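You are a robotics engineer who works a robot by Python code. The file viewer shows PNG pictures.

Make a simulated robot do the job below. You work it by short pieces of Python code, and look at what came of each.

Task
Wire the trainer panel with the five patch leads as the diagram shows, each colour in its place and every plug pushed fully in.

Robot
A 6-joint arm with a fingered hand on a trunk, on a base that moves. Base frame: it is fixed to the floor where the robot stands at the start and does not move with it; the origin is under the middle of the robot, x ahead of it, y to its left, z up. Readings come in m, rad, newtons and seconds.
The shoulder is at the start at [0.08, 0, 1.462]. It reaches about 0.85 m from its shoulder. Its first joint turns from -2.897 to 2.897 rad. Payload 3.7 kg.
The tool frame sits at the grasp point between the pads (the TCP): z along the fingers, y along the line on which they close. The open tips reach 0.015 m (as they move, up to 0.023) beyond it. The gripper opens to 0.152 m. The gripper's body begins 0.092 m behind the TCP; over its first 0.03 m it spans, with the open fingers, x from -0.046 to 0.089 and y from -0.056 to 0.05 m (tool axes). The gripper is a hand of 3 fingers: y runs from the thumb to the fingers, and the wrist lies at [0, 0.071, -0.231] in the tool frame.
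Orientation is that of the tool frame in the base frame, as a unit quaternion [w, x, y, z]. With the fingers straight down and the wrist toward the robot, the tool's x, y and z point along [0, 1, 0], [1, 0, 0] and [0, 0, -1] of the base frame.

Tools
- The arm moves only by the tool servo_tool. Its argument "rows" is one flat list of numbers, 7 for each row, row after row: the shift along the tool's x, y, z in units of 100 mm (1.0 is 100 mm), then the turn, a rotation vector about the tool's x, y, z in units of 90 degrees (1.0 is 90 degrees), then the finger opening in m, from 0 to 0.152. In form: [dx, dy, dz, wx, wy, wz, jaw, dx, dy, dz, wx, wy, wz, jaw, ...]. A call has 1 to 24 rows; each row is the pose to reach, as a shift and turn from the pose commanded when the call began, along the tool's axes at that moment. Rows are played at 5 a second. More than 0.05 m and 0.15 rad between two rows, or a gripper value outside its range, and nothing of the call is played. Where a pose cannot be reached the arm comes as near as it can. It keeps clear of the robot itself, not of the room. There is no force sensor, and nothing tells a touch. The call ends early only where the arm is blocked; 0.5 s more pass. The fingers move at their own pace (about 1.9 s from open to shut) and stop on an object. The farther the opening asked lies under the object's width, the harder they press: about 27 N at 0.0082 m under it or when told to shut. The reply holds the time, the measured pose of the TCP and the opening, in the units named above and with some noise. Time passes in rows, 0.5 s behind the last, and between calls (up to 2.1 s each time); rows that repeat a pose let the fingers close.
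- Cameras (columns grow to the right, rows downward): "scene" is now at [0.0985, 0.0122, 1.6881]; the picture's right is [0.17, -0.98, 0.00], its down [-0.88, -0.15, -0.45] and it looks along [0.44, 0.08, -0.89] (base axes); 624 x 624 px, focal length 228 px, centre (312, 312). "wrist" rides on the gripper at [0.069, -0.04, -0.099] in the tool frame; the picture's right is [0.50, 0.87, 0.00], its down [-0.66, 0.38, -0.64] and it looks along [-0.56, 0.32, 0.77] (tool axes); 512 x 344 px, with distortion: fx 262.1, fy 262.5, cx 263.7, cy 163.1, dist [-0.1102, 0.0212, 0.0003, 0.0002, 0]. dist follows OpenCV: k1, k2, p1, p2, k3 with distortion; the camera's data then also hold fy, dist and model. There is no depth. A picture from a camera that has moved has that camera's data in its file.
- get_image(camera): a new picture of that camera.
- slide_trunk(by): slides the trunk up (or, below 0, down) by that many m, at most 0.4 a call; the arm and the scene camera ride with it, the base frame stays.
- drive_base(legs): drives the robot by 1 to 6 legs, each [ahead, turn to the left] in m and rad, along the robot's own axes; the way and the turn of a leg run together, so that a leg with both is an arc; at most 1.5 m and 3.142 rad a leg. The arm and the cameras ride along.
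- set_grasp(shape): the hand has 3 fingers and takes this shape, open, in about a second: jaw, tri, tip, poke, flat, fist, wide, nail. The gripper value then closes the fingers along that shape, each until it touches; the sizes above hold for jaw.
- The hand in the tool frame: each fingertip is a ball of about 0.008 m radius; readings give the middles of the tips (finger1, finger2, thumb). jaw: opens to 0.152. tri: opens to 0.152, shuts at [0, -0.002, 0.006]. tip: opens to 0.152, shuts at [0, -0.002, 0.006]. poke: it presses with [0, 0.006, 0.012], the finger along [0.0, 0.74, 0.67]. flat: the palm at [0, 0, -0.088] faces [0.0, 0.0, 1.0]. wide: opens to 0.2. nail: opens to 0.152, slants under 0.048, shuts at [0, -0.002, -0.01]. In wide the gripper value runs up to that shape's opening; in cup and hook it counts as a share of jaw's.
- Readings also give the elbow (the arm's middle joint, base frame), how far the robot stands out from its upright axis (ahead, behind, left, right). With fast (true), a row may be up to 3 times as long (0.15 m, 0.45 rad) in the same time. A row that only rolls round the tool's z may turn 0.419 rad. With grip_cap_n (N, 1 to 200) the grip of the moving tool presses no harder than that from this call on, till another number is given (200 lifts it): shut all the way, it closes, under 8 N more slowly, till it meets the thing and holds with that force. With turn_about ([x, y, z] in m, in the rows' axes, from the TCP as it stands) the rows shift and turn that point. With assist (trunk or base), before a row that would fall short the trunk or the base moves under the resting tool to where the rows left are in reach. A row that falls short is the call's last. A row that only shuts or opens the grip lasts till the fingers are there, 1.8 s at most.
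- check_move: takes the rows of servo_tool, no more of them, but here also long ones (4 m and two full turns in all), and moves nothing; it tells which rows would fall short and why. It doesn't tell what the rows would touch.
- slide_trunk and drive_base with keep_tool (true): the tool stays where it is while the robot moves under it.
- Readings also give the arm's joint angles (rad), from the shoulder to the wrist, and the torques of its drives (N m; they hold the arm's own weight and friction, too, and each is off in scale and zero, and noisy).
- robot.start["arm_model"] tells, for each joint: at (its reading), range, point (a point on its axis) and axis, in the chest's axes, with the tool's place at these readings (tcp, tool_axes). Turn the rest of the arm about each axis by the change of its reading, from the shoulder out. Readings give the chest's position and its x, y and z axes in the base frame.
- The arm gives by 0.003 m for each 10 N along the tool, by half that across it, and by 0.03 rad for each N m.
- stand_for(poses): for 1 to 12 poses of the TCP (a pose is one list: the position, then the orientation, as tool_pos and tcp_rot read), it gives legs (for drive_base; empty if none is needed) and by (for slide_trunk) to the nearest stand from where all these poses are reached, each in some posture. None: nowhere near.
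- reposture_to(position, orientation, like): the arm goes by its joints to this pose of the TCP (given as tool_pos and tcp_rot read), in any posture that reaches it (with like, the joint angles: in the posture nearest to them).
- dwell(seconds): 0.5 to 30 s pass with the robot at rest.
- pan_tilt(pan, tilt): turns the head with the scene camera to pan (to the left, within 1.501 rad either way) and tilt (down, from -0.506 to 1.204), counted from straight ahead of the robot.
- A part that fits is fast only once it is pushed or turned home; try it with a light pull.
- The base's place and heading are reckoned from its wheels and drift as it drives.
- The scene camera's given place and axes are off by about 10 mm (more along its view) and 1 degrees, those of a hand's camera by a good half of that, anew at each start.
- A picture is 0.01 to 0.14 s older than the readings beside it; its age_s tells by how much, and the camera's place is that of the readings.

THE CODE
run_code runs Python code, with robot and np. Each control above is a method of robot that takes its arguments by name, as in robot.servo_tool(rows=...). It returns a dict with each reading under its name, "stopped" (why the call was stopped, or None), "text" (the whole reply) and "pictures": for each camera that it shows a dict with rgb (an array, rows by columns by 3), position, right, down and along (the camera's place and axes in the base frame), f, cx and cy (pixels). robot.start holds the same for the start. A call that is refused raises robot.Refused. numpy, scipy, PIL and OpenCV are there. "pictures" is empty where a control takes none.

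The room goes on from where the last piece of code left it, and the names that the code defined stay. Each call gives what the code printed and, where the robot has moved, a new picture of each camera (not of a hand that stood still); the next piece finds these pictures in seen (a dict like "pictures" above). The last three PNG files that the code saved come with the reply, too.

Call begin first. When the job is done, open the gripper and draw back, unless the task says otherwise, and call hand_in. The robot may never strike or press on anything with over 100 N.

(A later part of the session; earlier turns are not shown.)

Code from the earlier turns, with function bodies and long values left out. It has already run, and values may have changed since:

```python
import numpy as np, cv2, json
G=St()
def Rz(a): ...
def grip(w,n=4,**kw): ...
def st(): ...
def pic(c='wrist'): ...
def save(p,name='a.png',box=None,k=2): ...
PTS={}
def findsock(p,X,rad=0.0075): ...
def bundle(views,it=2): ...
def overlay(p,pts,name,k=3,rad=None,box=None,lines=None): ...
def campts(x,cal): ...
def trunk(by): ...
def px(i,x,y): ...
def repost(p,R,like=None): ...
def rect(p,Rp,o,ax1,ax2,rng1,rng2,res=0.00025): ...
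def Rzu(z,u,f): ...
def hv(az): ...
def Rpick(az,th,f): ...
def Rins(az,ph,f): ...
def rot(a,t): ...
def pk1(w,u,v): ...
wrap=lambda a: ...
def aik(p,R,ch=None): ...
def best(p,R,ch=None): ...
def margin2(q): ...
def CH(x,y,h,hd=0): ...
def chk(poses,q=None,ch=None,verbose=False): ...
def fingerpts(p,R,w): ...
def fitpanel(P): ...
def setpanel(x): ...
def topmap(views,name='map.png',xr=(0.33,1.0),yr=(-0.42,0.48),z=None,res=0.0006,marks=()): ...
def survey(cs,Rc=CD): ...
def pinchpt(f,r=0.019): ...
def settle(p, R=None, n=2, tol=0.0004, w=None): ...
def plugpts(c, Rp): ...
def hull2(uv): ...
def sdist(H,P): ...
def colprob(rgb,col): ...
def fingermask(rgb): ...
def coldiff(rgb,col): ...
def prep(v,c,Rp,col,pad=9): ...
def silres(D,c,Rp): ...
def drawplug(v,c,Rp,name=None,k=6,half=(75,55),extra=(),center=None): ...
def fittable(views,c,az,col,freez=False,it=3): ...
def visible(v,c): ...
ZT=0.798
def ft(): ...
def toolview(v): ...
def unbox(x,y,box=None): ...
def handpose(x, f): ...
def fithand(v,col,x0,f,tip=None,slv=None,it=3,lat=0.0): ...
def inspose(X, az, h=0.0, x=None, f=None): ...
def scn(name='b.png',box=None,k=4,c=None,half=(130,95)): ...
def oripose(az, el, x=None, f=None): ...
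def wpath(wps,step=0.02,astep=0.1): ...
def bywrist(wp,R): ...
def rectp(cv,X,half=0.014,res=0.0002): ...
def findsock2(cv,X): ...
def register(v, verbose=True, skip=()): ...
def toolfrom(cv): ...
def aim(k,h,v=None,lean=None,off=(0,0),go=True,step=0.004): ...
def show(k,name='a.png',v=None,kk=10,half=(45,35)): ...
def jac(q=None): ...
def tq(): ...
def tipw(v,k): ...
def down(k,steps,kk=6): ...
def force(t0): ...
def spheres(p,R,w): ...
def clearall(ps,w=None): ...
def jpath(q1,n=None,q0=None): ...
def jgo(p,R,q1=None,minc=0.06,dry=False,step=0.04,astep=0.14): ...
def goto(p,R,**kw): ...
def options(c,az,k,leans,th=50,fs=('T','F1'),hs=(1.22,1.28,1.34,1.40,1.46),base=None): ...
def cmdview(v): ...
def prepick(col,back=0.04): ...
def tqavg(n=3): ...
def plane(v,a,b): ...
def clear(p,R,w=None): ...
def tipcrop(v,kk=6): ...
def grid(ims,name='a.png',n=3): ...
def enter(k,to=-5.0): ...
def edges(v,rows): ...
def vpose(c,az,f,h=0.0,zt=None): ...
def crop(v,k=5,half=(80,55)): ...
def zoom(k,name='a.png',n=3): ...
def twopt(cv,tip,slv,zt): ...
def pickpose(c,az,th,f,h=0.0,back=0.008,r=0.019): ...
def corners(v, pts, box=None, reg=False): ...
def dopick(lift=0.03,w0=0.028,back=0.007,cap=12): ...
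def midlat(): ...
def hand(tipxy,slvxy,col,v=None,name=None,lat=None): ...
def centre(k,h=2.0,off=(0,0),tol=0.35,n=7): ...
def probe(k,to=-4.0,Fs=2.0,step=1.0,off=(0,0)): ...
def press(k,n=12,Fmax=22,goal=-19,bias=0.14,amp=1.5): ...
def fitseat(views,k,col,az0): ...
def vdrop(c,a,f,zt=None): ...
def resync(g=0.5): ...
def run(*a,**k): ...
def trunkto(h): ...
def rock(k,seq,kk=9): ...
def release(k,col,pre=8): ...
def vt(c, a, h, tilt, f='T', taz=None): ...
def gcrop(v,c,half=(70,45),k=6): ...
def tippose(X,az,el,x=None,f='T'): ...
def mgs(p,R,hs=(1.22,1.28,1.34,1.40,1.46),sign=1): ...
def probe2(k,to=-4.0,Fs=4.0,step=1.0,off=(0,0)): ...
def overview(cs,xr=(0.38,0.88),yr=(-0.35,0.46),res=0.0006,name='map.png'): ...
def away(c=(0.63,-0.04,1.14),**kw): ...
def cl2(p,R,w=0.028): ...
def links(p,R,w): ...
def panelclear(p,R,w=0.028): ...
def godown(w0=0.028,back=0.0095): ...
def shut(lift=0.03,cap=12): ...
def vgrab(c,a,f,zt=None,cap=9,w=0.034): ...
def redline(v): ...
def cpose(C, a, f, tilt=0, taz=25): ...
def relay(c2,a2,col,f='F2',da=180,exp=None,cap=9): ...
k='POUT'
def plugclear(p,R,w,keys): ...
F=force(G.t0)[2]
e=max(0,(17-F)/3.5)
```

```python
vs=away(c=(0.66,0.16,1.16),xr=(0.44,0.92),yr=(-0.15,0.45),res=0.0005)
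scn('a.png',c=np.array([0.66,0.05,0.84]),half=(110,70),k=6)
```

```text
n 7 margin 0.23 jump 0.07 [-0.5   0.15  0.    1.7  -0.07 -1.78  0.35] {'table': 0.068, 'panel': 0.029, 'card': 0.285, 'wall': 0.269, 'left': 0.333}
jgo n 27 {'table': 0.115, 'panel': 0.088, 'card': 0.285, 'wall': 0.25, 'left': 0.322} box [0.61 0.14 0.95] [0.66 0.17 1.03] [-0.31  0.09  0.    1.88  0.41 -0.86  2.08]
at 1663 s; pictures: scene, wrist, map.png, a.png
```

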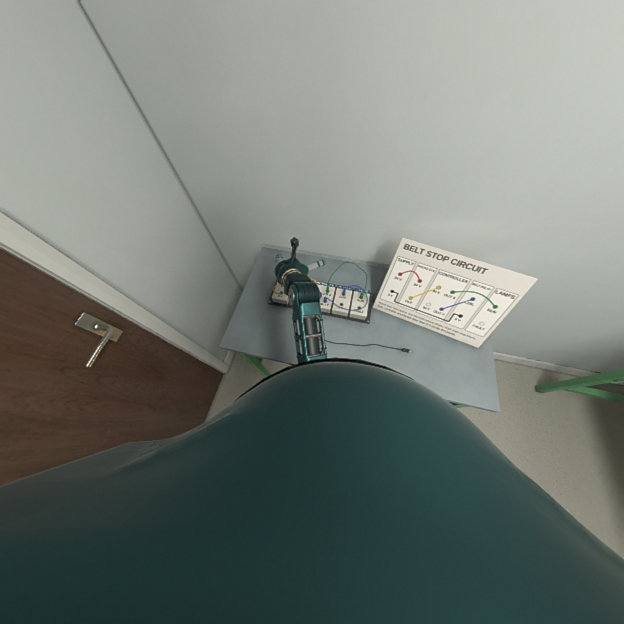

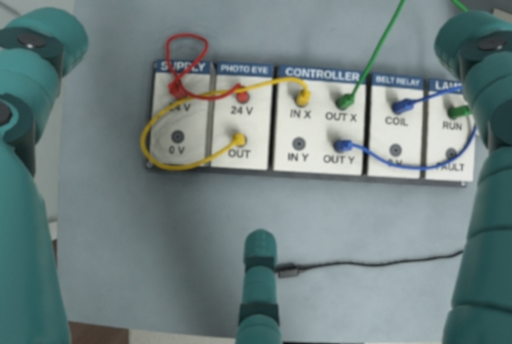

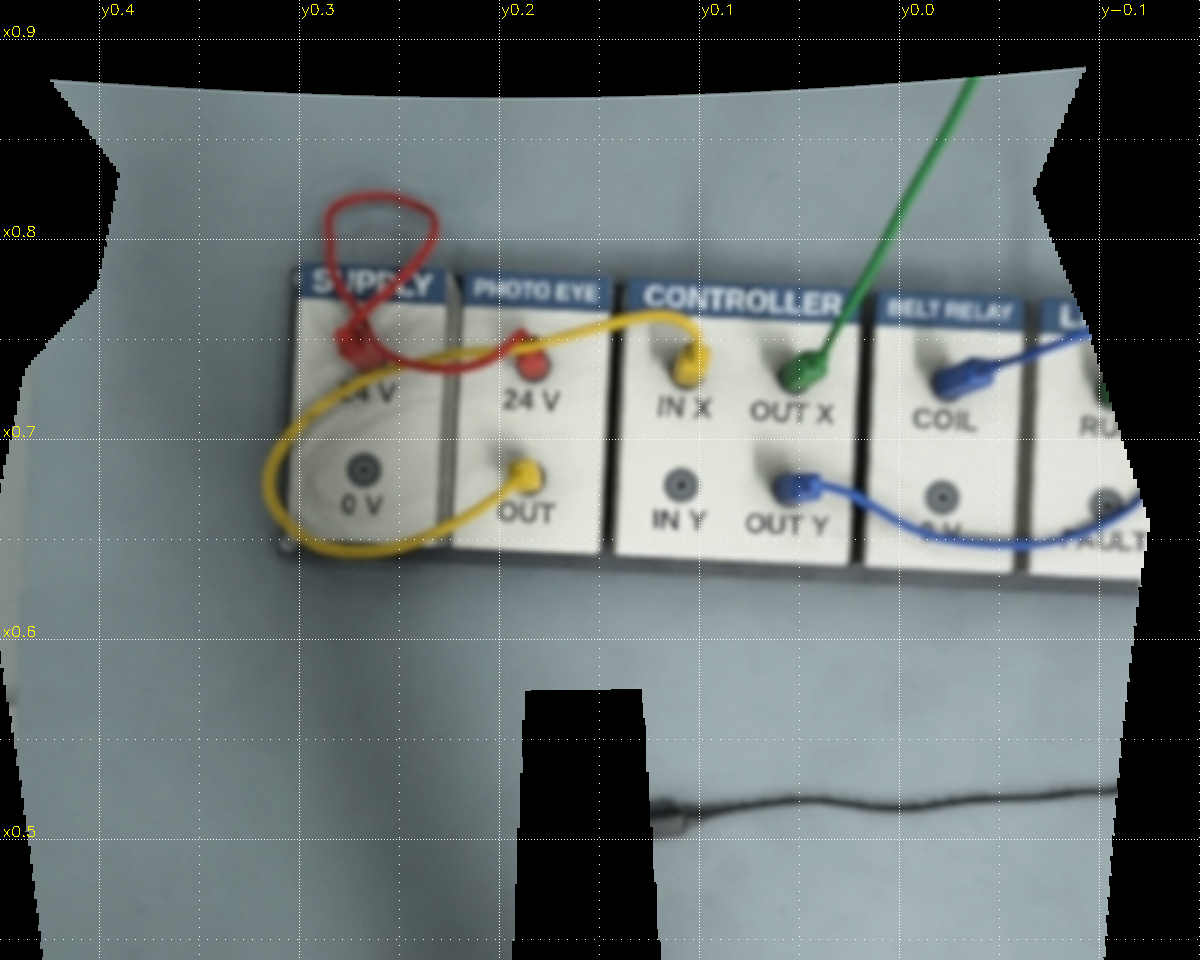

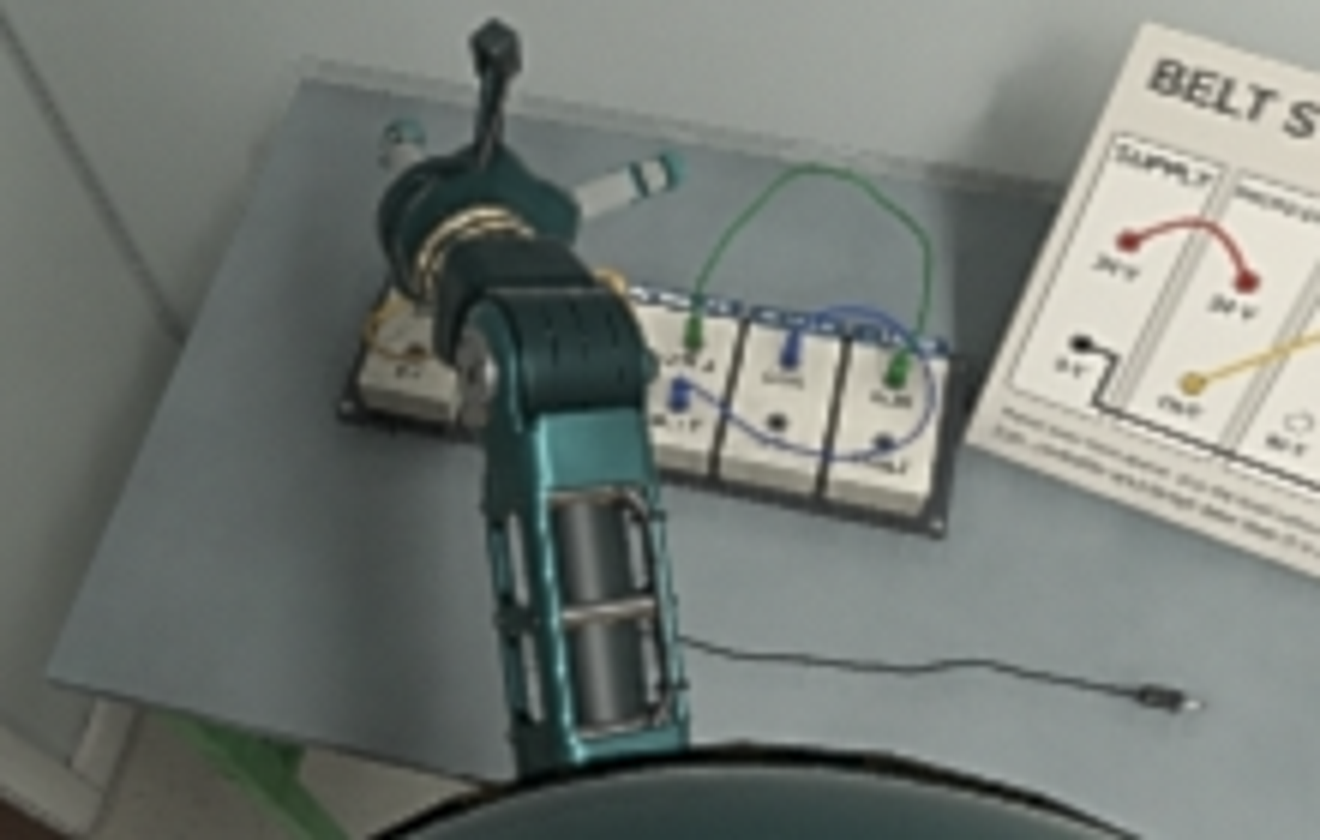

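```python
G.c=np.array([0.533,-0.267,ZT+0.006]);G.az=-90;G.f='T';G.th=49;G.zt=ZT
p0,R=pickpose(G.c,G.az,G.th,'T',back=0.0095)
print(mgs(p0,R,hs=(1.28,1.31,1.34,1.37)),clear(p0,R,0.04) if True else '')
pp=p0-0.035*R[:,2]+[0,0,0.15];print(mgs(pp,R,hs=(1.34,1.40,1.45)))
grip(0.04,5)
ps=jgo(pp,R,dry=True);print(np.array([a for a,b in ps])[::4].round(3))
```

```text
[(0.54, 1.4, -1.6), (0.55, 1.3, -1.5), (0.54, 1.1, -1.3), (0.54, 0.9, -1.2)] {'table': np.float64(-0.004339580086281039), 'panel': np.float64(0.0779189974375685), 'card': np.float64(0.07338632434084846), 'wall': np.float64(0.3415580912399999), 'left': np.float64(0.5852852745091038)}
[(0.46, 1.8, -2.0), (0.46, 1.6, -1.8), (0.47, 1.4, -1.6)]
jgo n 53 {'table': 0.134, 'panel': 0.095, 'card': 0.091, 'wall': 0.187, 'left': 0.384} box [ 0.53 -0.23  0.97] [0.73 0.15 1.06] [ 0.03  0.16  0.    1.44 -1.55 -1.54 -1.6 ]
[[ 0.668  0.146  1.031]
 [ 0.687  0.095  1.032]
 [ 0.701  0.053  1.041]
 [ 0.712  0.022  1.051]
 [ 0.719 -0.     1.058]
 [ 0.724 -0.016  1.057]
 [ 0.725 -0.031  1.049]
 [ 0.72  -0.048  1.033]
 [ 0.709 -0.07   1.012]
 [ 0.689 -0.099  0.992]
 [ 0.66  -0.133  0.976]
 [ 0.623 -0.169  0.969]
 [ 0.579 -0.203  0.975]
 [ 0.533 -0.231  0.994]]
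at 1666 s; pictures: scene, wrist
```

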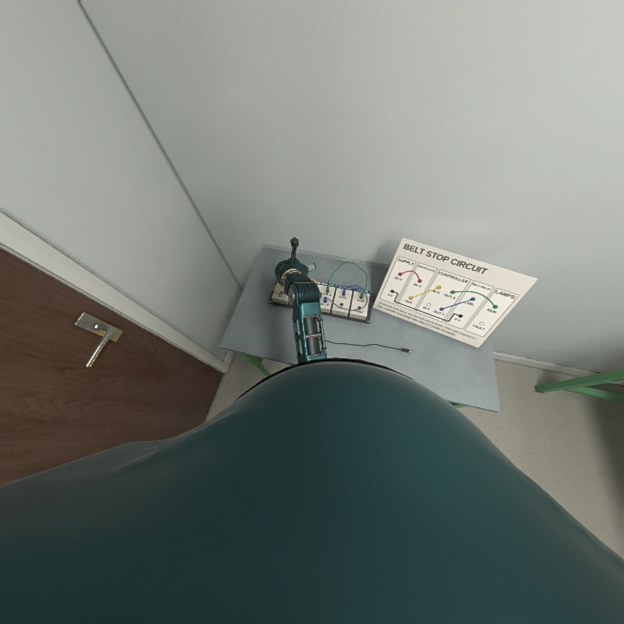

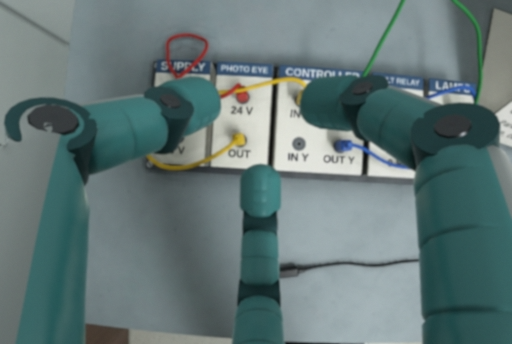

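```python
run([(G.p+[-0.12,-0.08,0.0],G.R)],step=0.03)
ps=jgo(pp,R,dry=True);print(np.array([a for a,b in ps])[::6].round(3))
jgo(pp,R,minc=0.06);trunkto(1.34)
run([(p0-0.03*R[:,2]+[0,0,0.05],R),(p0-0.03*R[:,2]+[0,0,0.002],R)],step=0.015,w=0.04);grip(0.04,3);G.v=pic()
drawplug(G.v,G.c,Rz(G.az),'a.png',half=(90,60))
```

```text
n 5 margin 0.29 jump 0.1 [-0.1  -0.3   0.    2.28  0.63 -0.95  1.87] {'table': 0.198, 'panel': 0.156, 'card': 0.293, 'wall': 0.274, 'left': 0.39}
jgo n 56 {'table': 0.121, 'panel': 0.084, 'card': 0.115, 'wall': 0.266, 'left': 0.461} box [ 0.53 -0.23  0.96] [0.65 0.07 1.03] [ 0.03  0.16  0.    1.43 -1.55 -1.54 -1.59]
[[ 0.548  0.069  1.03 ]
 [ 0.58   0.01   1.023]
 [ 0.606 -0.03   1.027]
 [ 0.627 -0.054  1.029]
 [ 0.642 -0.069  1.02 ]
 [ 0.648 -0.085  1.   ]
 [ 0.64  -0.11   0.975]
 [ 0.618 -0.147  0.958]
 [ 0.582 -0.189  0.96 ]
 [ 0.54  -0.226  0.987]]
jgo n 56 {'table': 0.121, 'panel': 0.084, 'card': 0.115, 'wall': 0.266, 'left': 0.461} box [ 0.53 -0.23  0.96] [0.65 0.07 1.03] [ 0.03  0.16  0.    1.43 -1.55 -1.54 -1.59]
trunk 1.3387 margin 0.45 [-1.3 -1.  -1.3]
n 11 margin 0.46 jump 0.06 [ 0.04  0.19  0.    1.25 -1.56 -1.53 -1.44] {'table': 0.017, 'panel': 0.078, 'card': 0.09, 'wall': 0.342, 'left': 0.56}
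at 1686 s; pictures: scene, wrist, a.png
```

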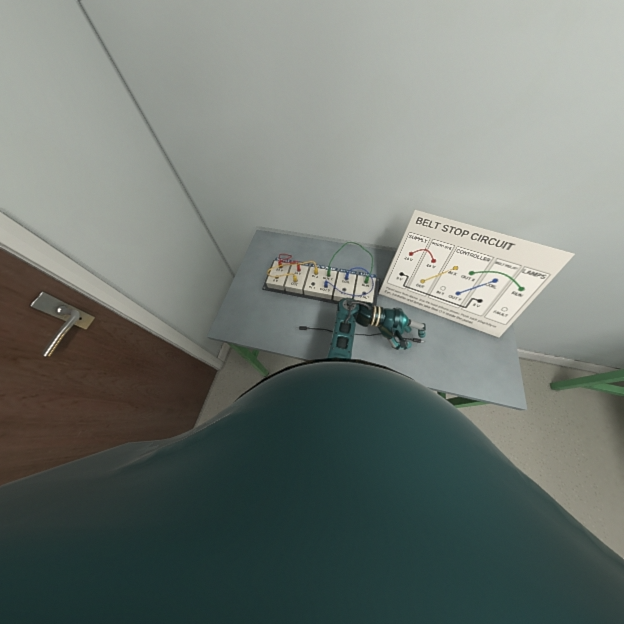

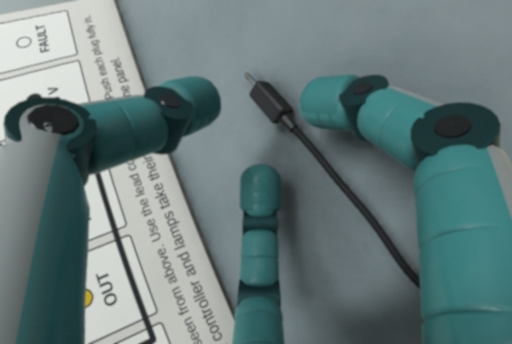

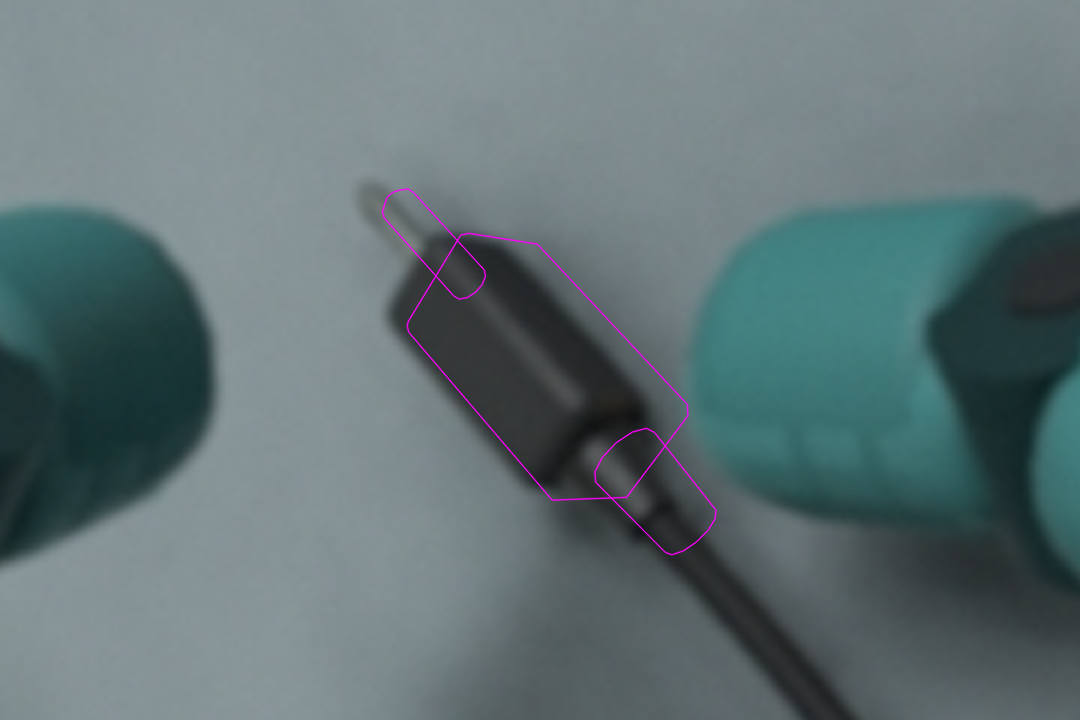

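```python
corners(G.v,{'fl':(393,312),'rl':(538,482),'fr':(438,241),'rr':(585,406),'tip':(374,199),'slv':(650,522)})
drawplug(G.v,G.c,Rz(G.az),'b.png',half=(90,60));print(G.c,G.az)
godown()
```

```text
[array([  0.5346,  -0.2699, -90.86  ]), array([  0.5346,  -0.2681, -90.6116])] res 2.2
[ 0.5346 -0.269   0.804 ] -90.73579808803714
n 3 margin 0.5 jump 0.02 [ 0.11  0.21  0.    1.21 -1.57 -1.48 -1.42] {'table': 0.018, 'panel': 0.082, 'card': 0.084, 'wall': 0.342, 'left': 0.571}
3 [ 0.3 -0.6 -0.6] | 1 [-0.4 -0.9  0.2] | -1 [-0.7  1.   3.9] | -2 [-1.   0.9  5.9] |
at 1692 s; pictures: scene, wrist, b.png, a.png
```

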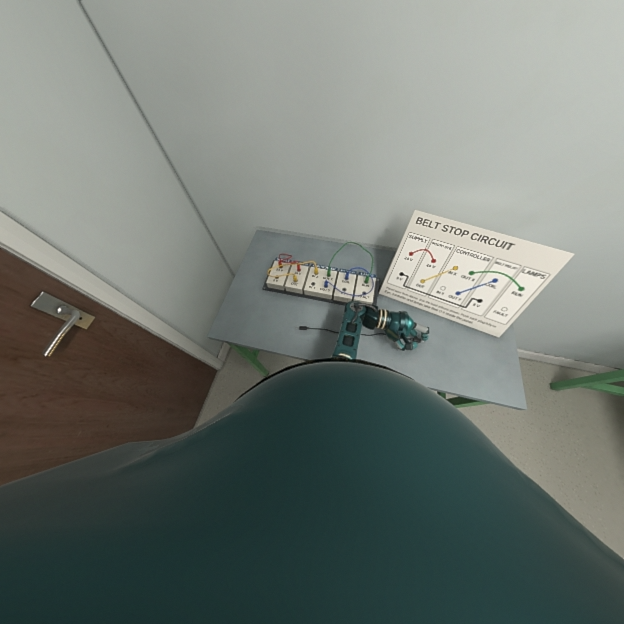

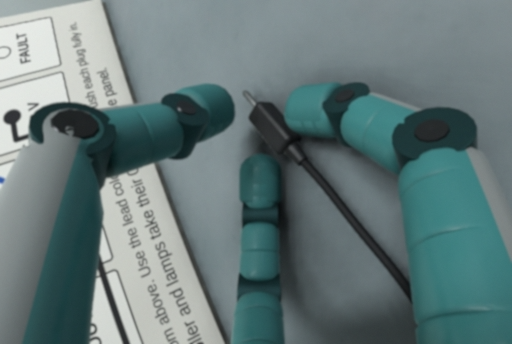

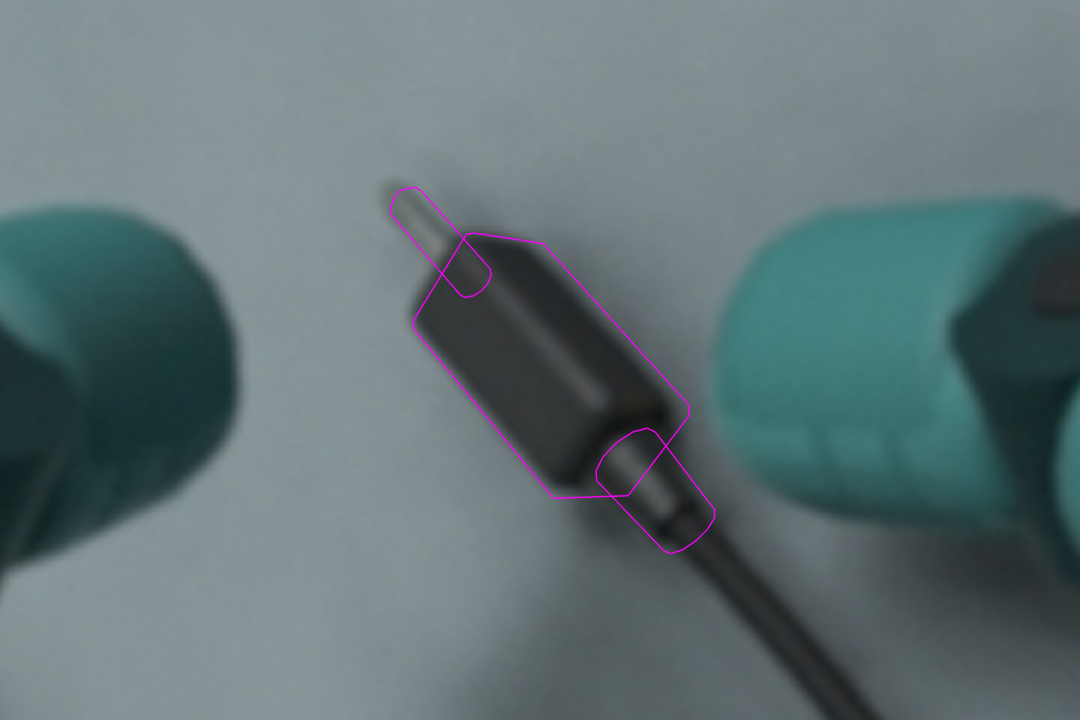

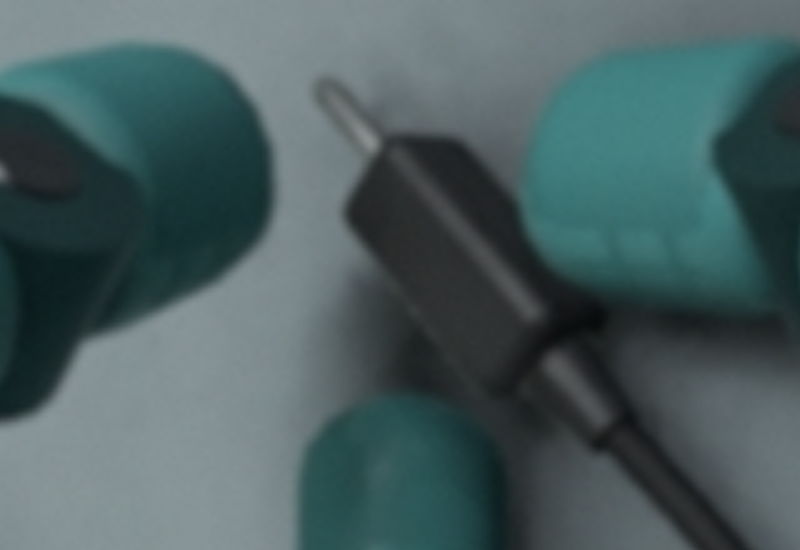

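```python
shut()
```

```text
0.021 [-0.2  0.7  4.6] 0.0206 | 0.016 [-0.1  0.3  5.1] 0.0159 | 0.006 [0.4 0.1 3.9] 0.0139 | 
 0.0139 [[11.8, 5.6, 4.8], [-12.2, 6.3, 5.4], [0.5, -4.1, -0.2]]
0.0139 [[11.0, 6.8, 5.5], [-12.2, 6.3, 5.4], [0.5, -4.1, -0.2]]
at 1699 s; pictures: scene, wrist, a.png, b.png
```

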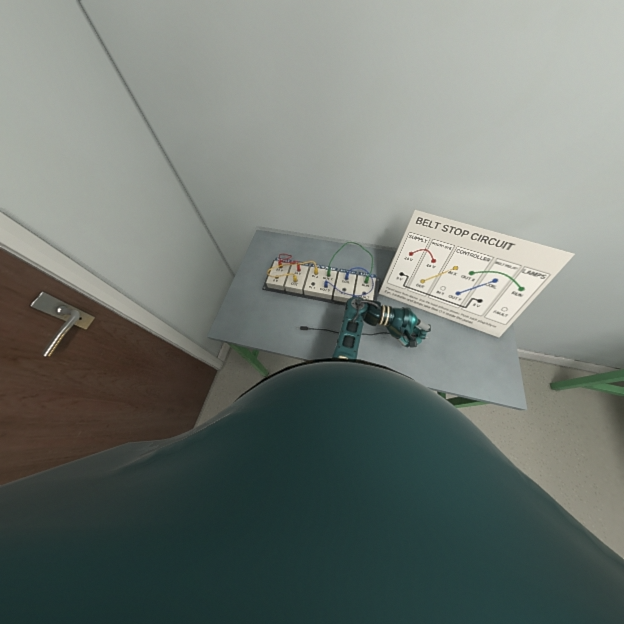

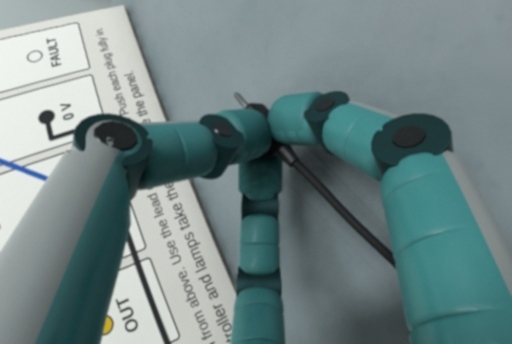

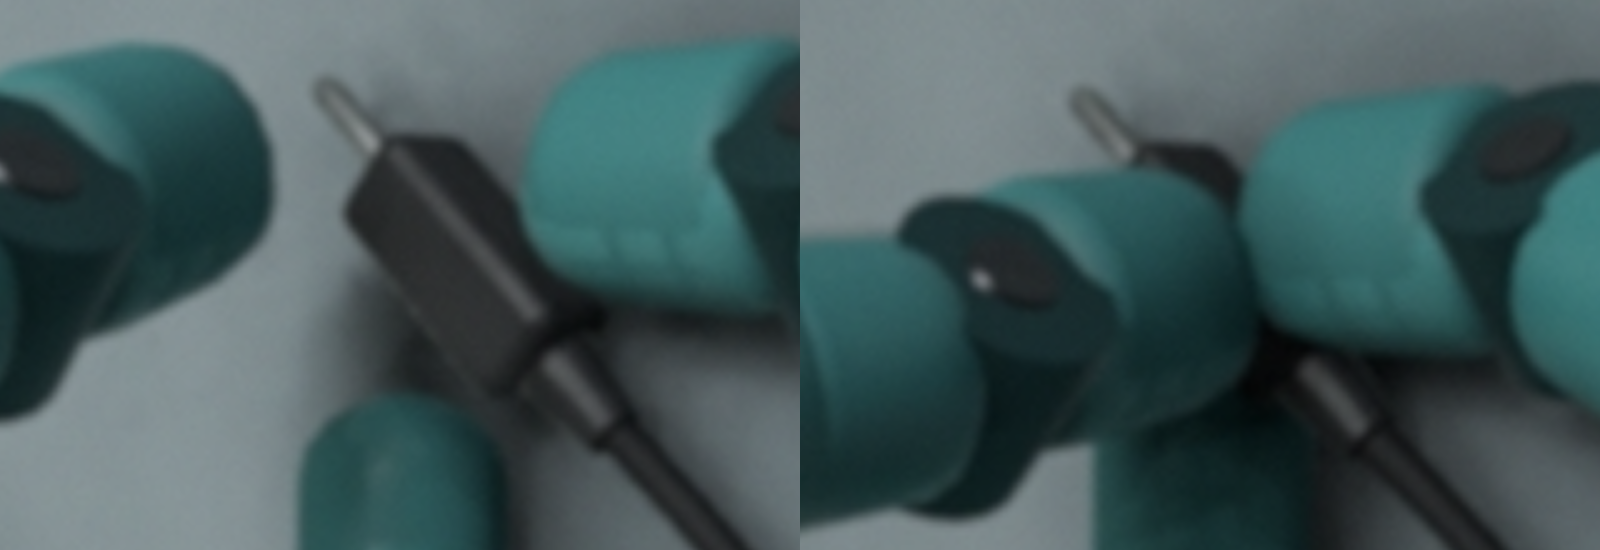

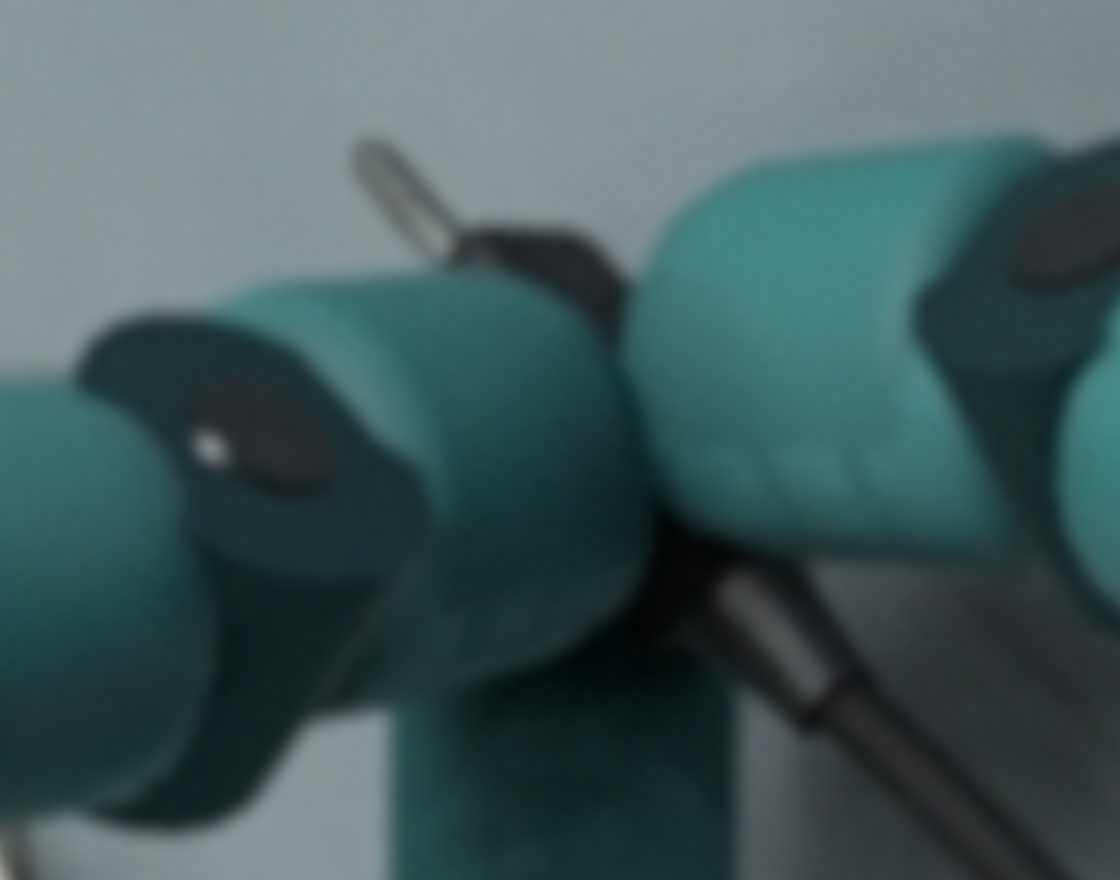

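```python
hand((370,154),(836,700),'k',name='b.png')
k='R0';G.lean=183
run([tippose((0.535,-0.27,0.875),-91,5)],step=0.01)
trunkto(1.45)
ps=[tippose((0.545,-0.22,0.89),-95,35),tippose((0.56,-0.16,0.895),-102,62),tippose((0.575,-0.11,0.90),-120,86),tippose((0.59,-0.07,0.90),-148,90),tippose((0.61,-0.04,0.90),-177,90)]
run(ps,step=0.012,astep=0.08,dry=True)
```

```text
in hand [ 0.5 -2.3 15.9 42.3  0.5  0. ] [235.8125  93.8125] [294.0625 162.0625] lat 0.42
n 5 margin 0.46 jump 0.06 [ 0.07  0.18  0.    1.53 -1.44 -1.55 -1.71] {'table': 0.038, 'panel': 0.097, 'card': 0.099, 'wall': 0.346, 'left': 0.574}
trunk 1.4501 margin 0.46 [ 0.4 -0.2 -0.8]
n 35 margin 0.16 jump 0.12 [ 0.15  0.06  0.    1.81  0.02 -1.83 -0.2 ] {'table': 0.075, 'panel': 0.081, 'card': 0.125, 'wall': 0.319, 'left': 0.547}
at 1703 s; pictures: scene, wrist, b.png
```

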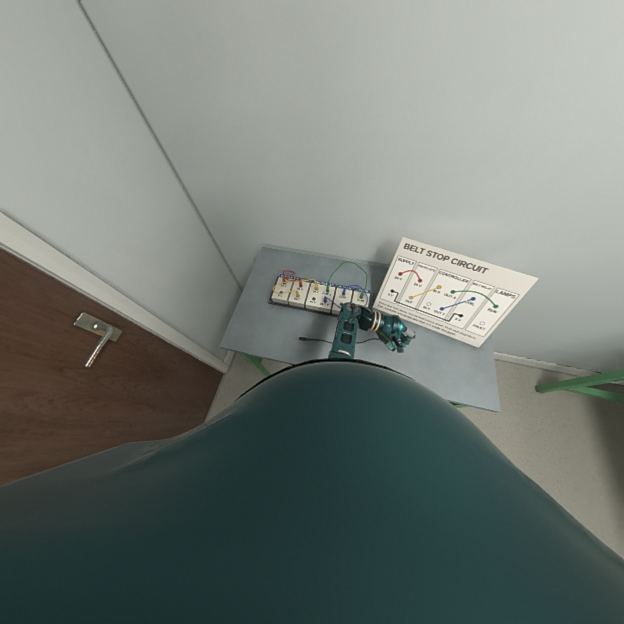

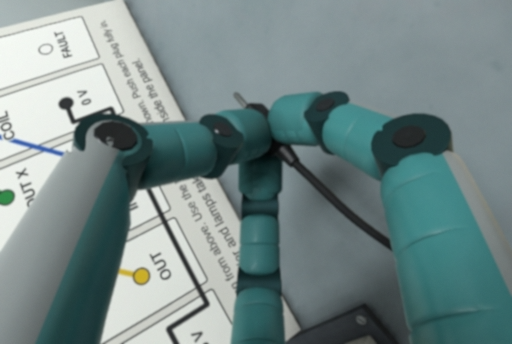

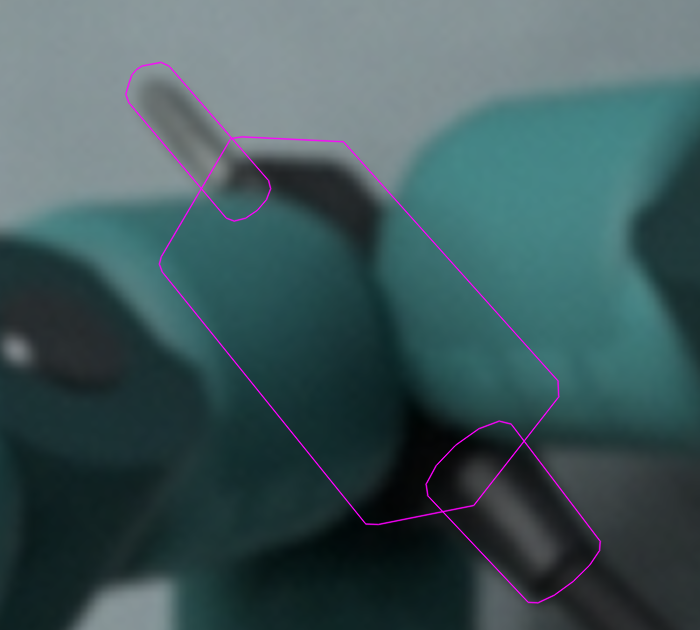

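```python
run(ps[:2],step=0.012,astep=0.08);scn('a.png',c=np.array([0.58,0.05,0.82]),half=(100,60),k=6)
run(ps[2:],step=0.012,astep=0.08);scn('b.png',c=np.array([0.58,0.05,0.82]),half=(100,60),k=6);print(G.r['width'],ft())
```

```text
n 14 margin 0.25 jump 0.12 [ 0.36  0.34  0.    1.49 -0.45 -1.75 -1.82] {'table': 0.075, 'panel': 0.102, 'card': 0.125, 'wall': 0.319, 'left': 0.578}
n 21 margin 0.16 jump 0.11 [ 0.15  0.06  0.    1.81  0.02 -1.83 -0.2 ] {'table': 0.114, 'panel': 0.081, 'card': 0.148, 'wall': 0.319, 'left': 0.547}
0.0139 [[11.0, 6.8, 5.5], [-12.2, 6.3, 5.4], [0.1, -3.9, 0.9]]
at 1710 s; pictures: scene, wrist, a.png, b.png
```

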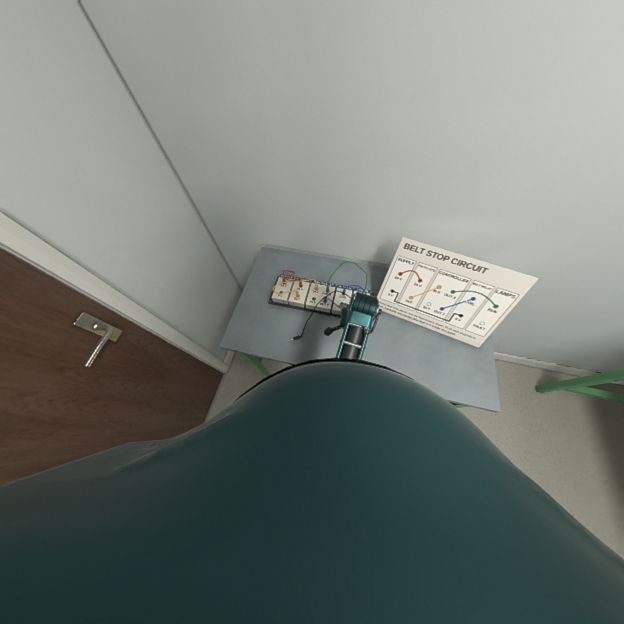

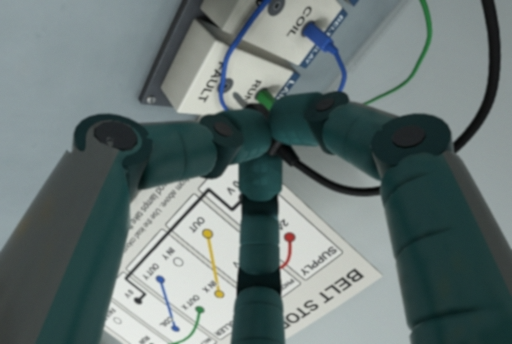

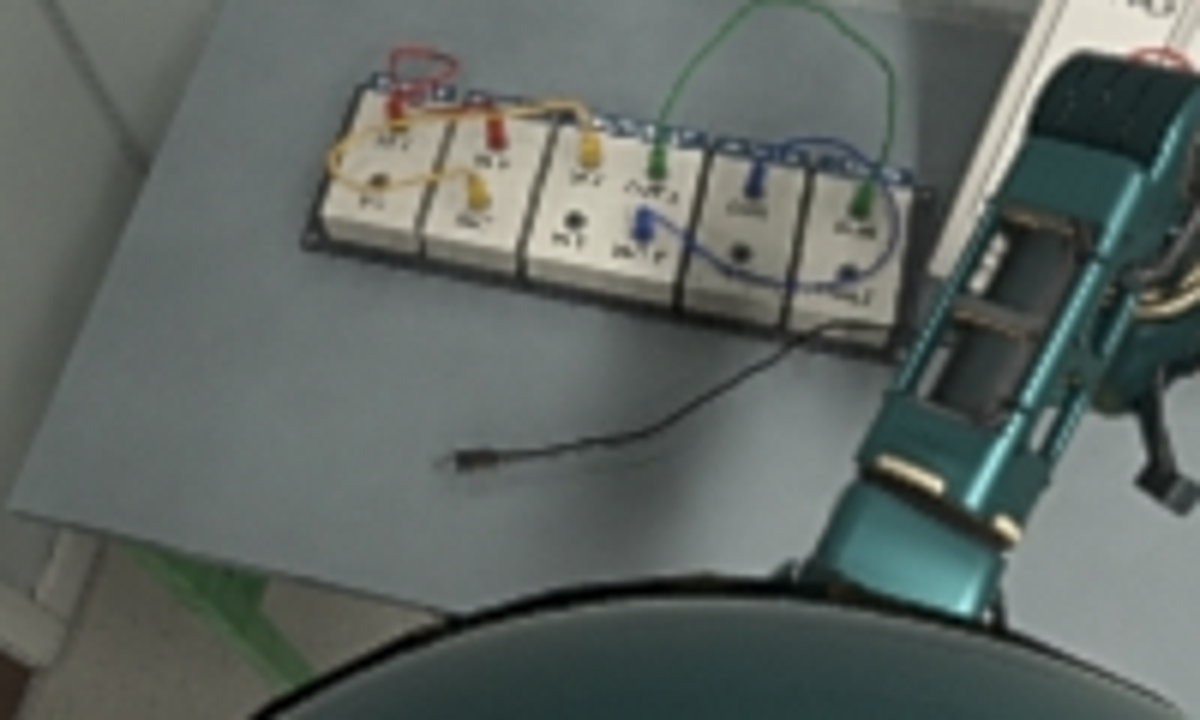

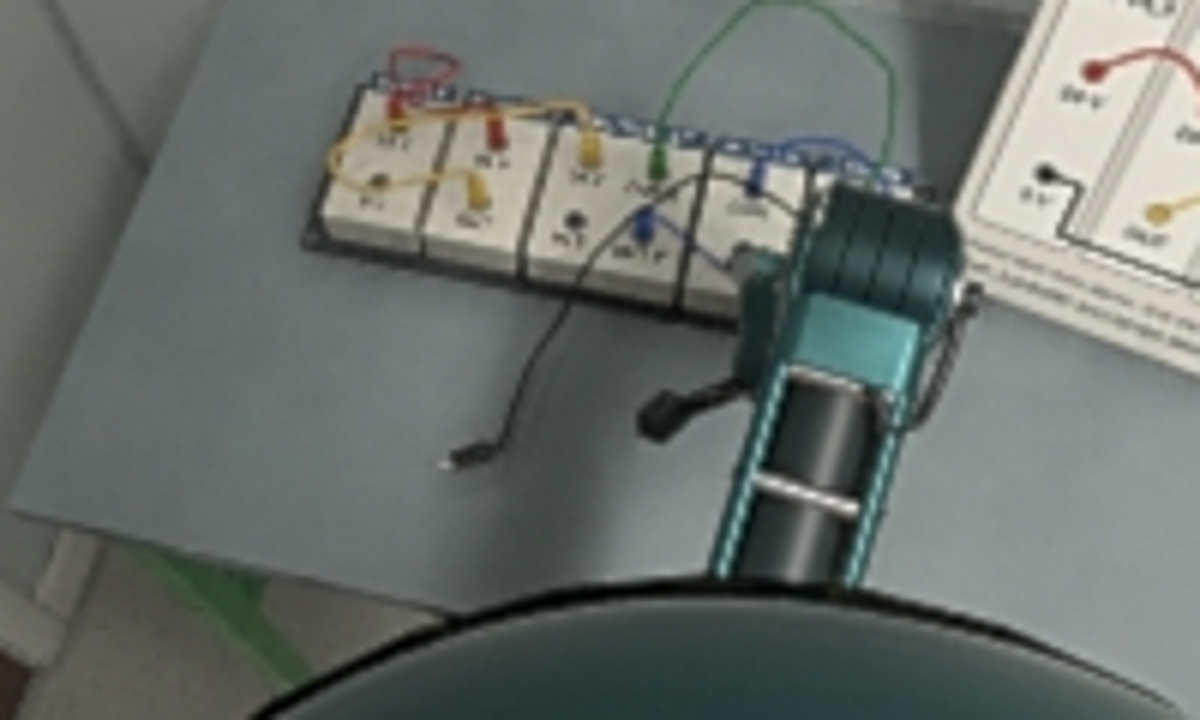

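```python
run([inspose(PTS[k]+[-0.004,-0.004,0],G.lean,0.056),inspose(PTS[k],G.lean,0.026)],step=0.012,astep=0.08)
aim(k,0.016);aim(k,0.011);G.v=pic();save(crop(G.v,k=8,half=(70,55)),'b.png',k=1);scn('a.png',c=np.array([0.58,0.05,0.82]),half=(100,60),k=6)
```

```text
n 9 margin 0.18 jump 0.04 [ 0.02  0.22  0.    1.48  0.01 -1.66 -0.07] {'table': 0.082, 'panel': 0.038, 'card': 0.136, 'wall': 0.261, 'left': 0.506}
reg [('R0', 54, 7.9)] [-0.8   0.85 -0.37  0.64  0.83  0.17] res 0.1
tip now [ 0.35  0.21 27.97] axis [-0.002 -0.    -1.   ]
reg [('R0', 49, 7.9)] [-0.4   1.44 -0.36  0.78  0.62  0.45] res 0.1
tip now [-0.54 -0.78 16.05] axis [-0.002  0.    -1.   ]
at 1715 s; pictures: scene, wrist, b.png, a.png
```

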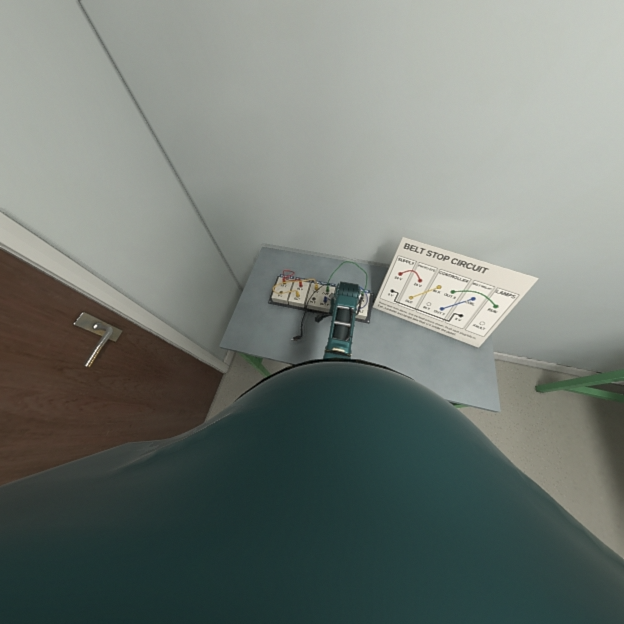

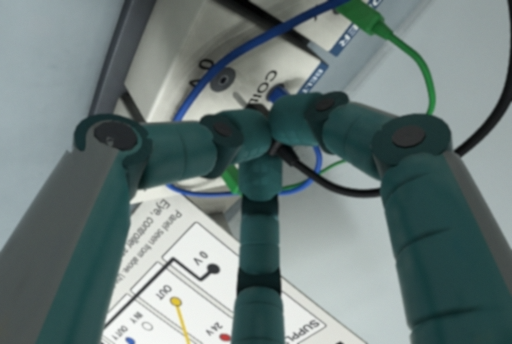

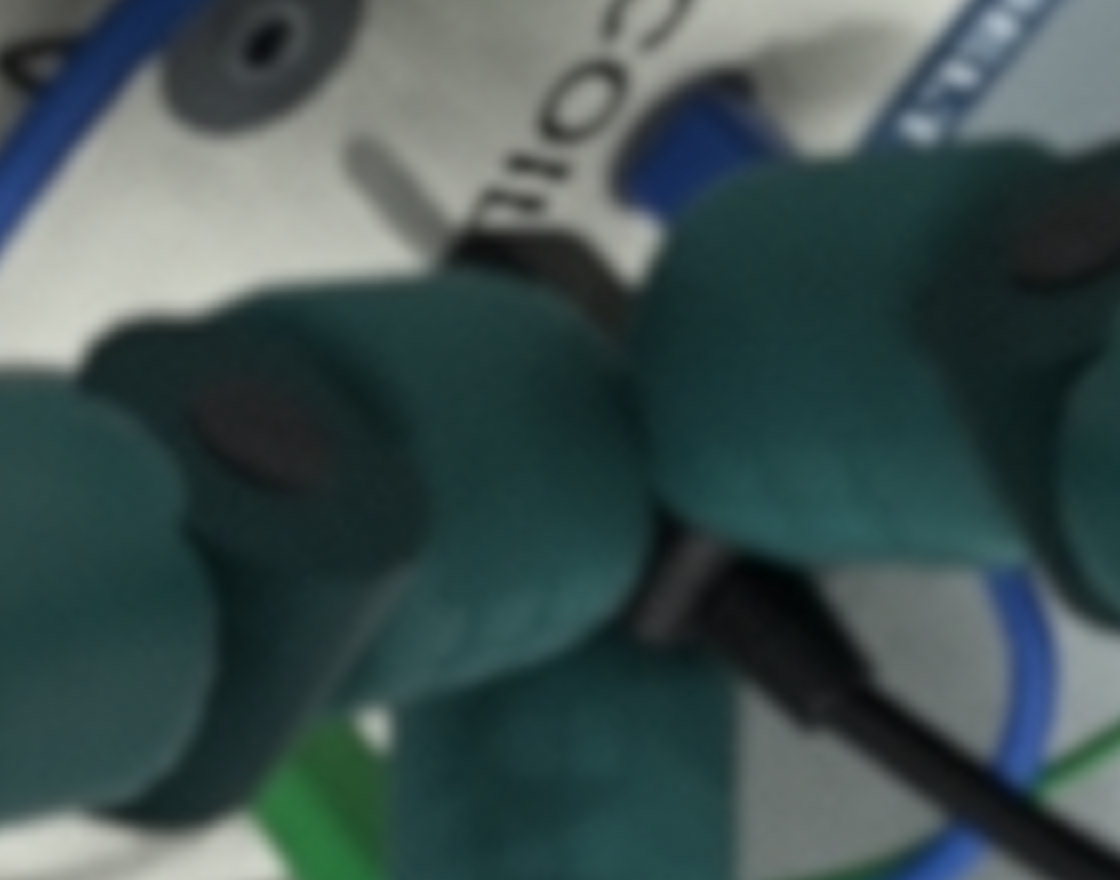

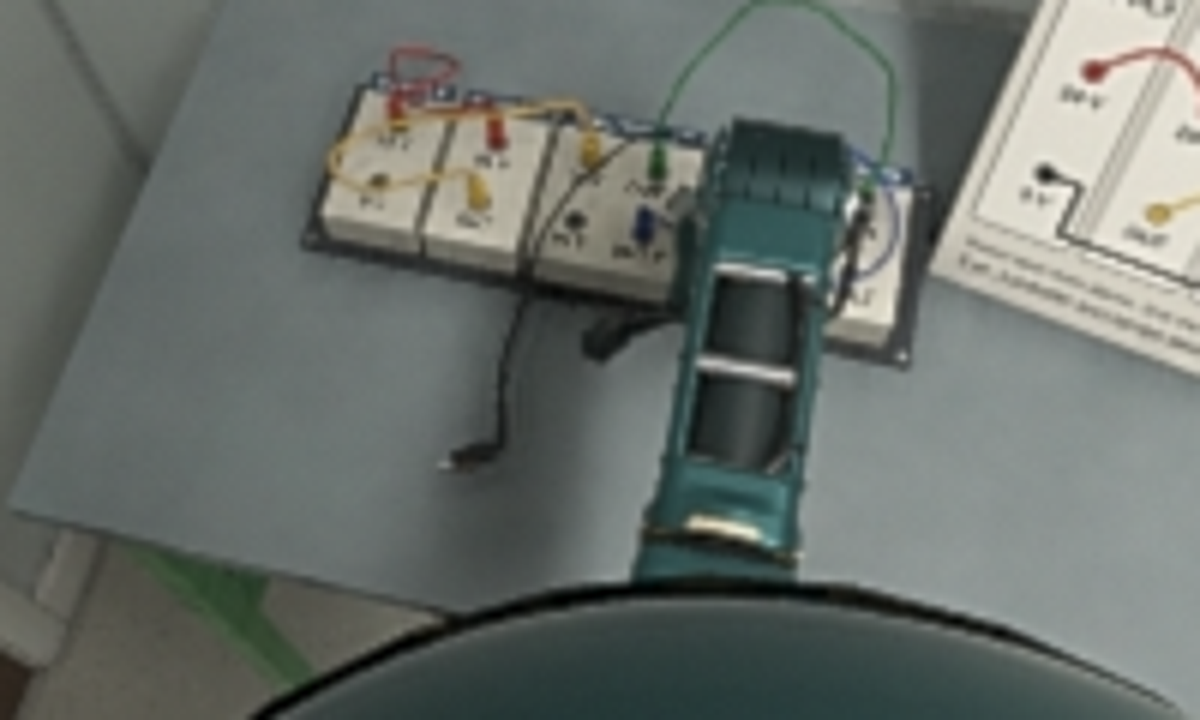

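```python
hand((363,152),(836,700),'k')
pp=inspose(PTS[k],G.lean,-0.016)
print(plugclear(*pp,0.014,['OUTY','COIL','RUN']),plugclear(*pp,0.035,['OUTY','COIL','RUN']))
aim(k,0.007);aim(k,0.004);centre(k,n=4);G.t0=tqavg(2);probe2(k);zoom(k,'b.png',2)
```

```text
in hand [ 0.5 -2.1 15.7 43.1  0.4  0. ] [234.9375  93.5625] [294.0625 162.0625] lat 0.42
{'OUTY': 0.0258, 'COIL': 0.0336, 'RUN': 0.0562} {'OUTY': 0.0205, 'COIL': 0.0325, 'RUN': 0.049}
reg [('R0', 47, 7.8)] [ 0.12  0.75 -0.09  0.36  0.07  0.33] res 0.0
tip now [ 0.34 -0.04  9.88] axis [-0.017  0.003 -1.   ]
reg [('R0', 45, 7.9)] [-0.63  0.67 -0.38  0.5   0.71  0.14] res 0.1
tip now [0.11 0.09 7.07] axis [ 0.006  0.001 -1.   ]
c [-0.   0.2  4.1] c [ 0.2 -1.   2.7] c [0.4 0.4 1.5] c [0.4 0.4 1.6] 
[-2.   0.5  2.8] [ 0.6  0.2 -0.8]
[0.1 0.1 1.9] [-0.4  0.2  0.3]
[0.  0.4 0.4] [-0.1  0.2 -1. ]
[-1.1 -0.6 -0.4] [-0.3  0.4  0. ]
[ 0.7 -0.6 -1.3] [-0.7  0.4 -0.1]
[ 0.7 -0.6 -1.3] [0.  0.3 0.1]
[-0.1 -0.3 -1.8] [ 0.5  0.8 -0.8]
[-0.1 -0.5 -4.2] [-1.9  0.5  4. ]
camera dir [-0.73  0.38  0.56] plan: up=+x, left=+y, 30px/mm
at 1723 s; pictures: scene, wrist, a.png, b.png
```

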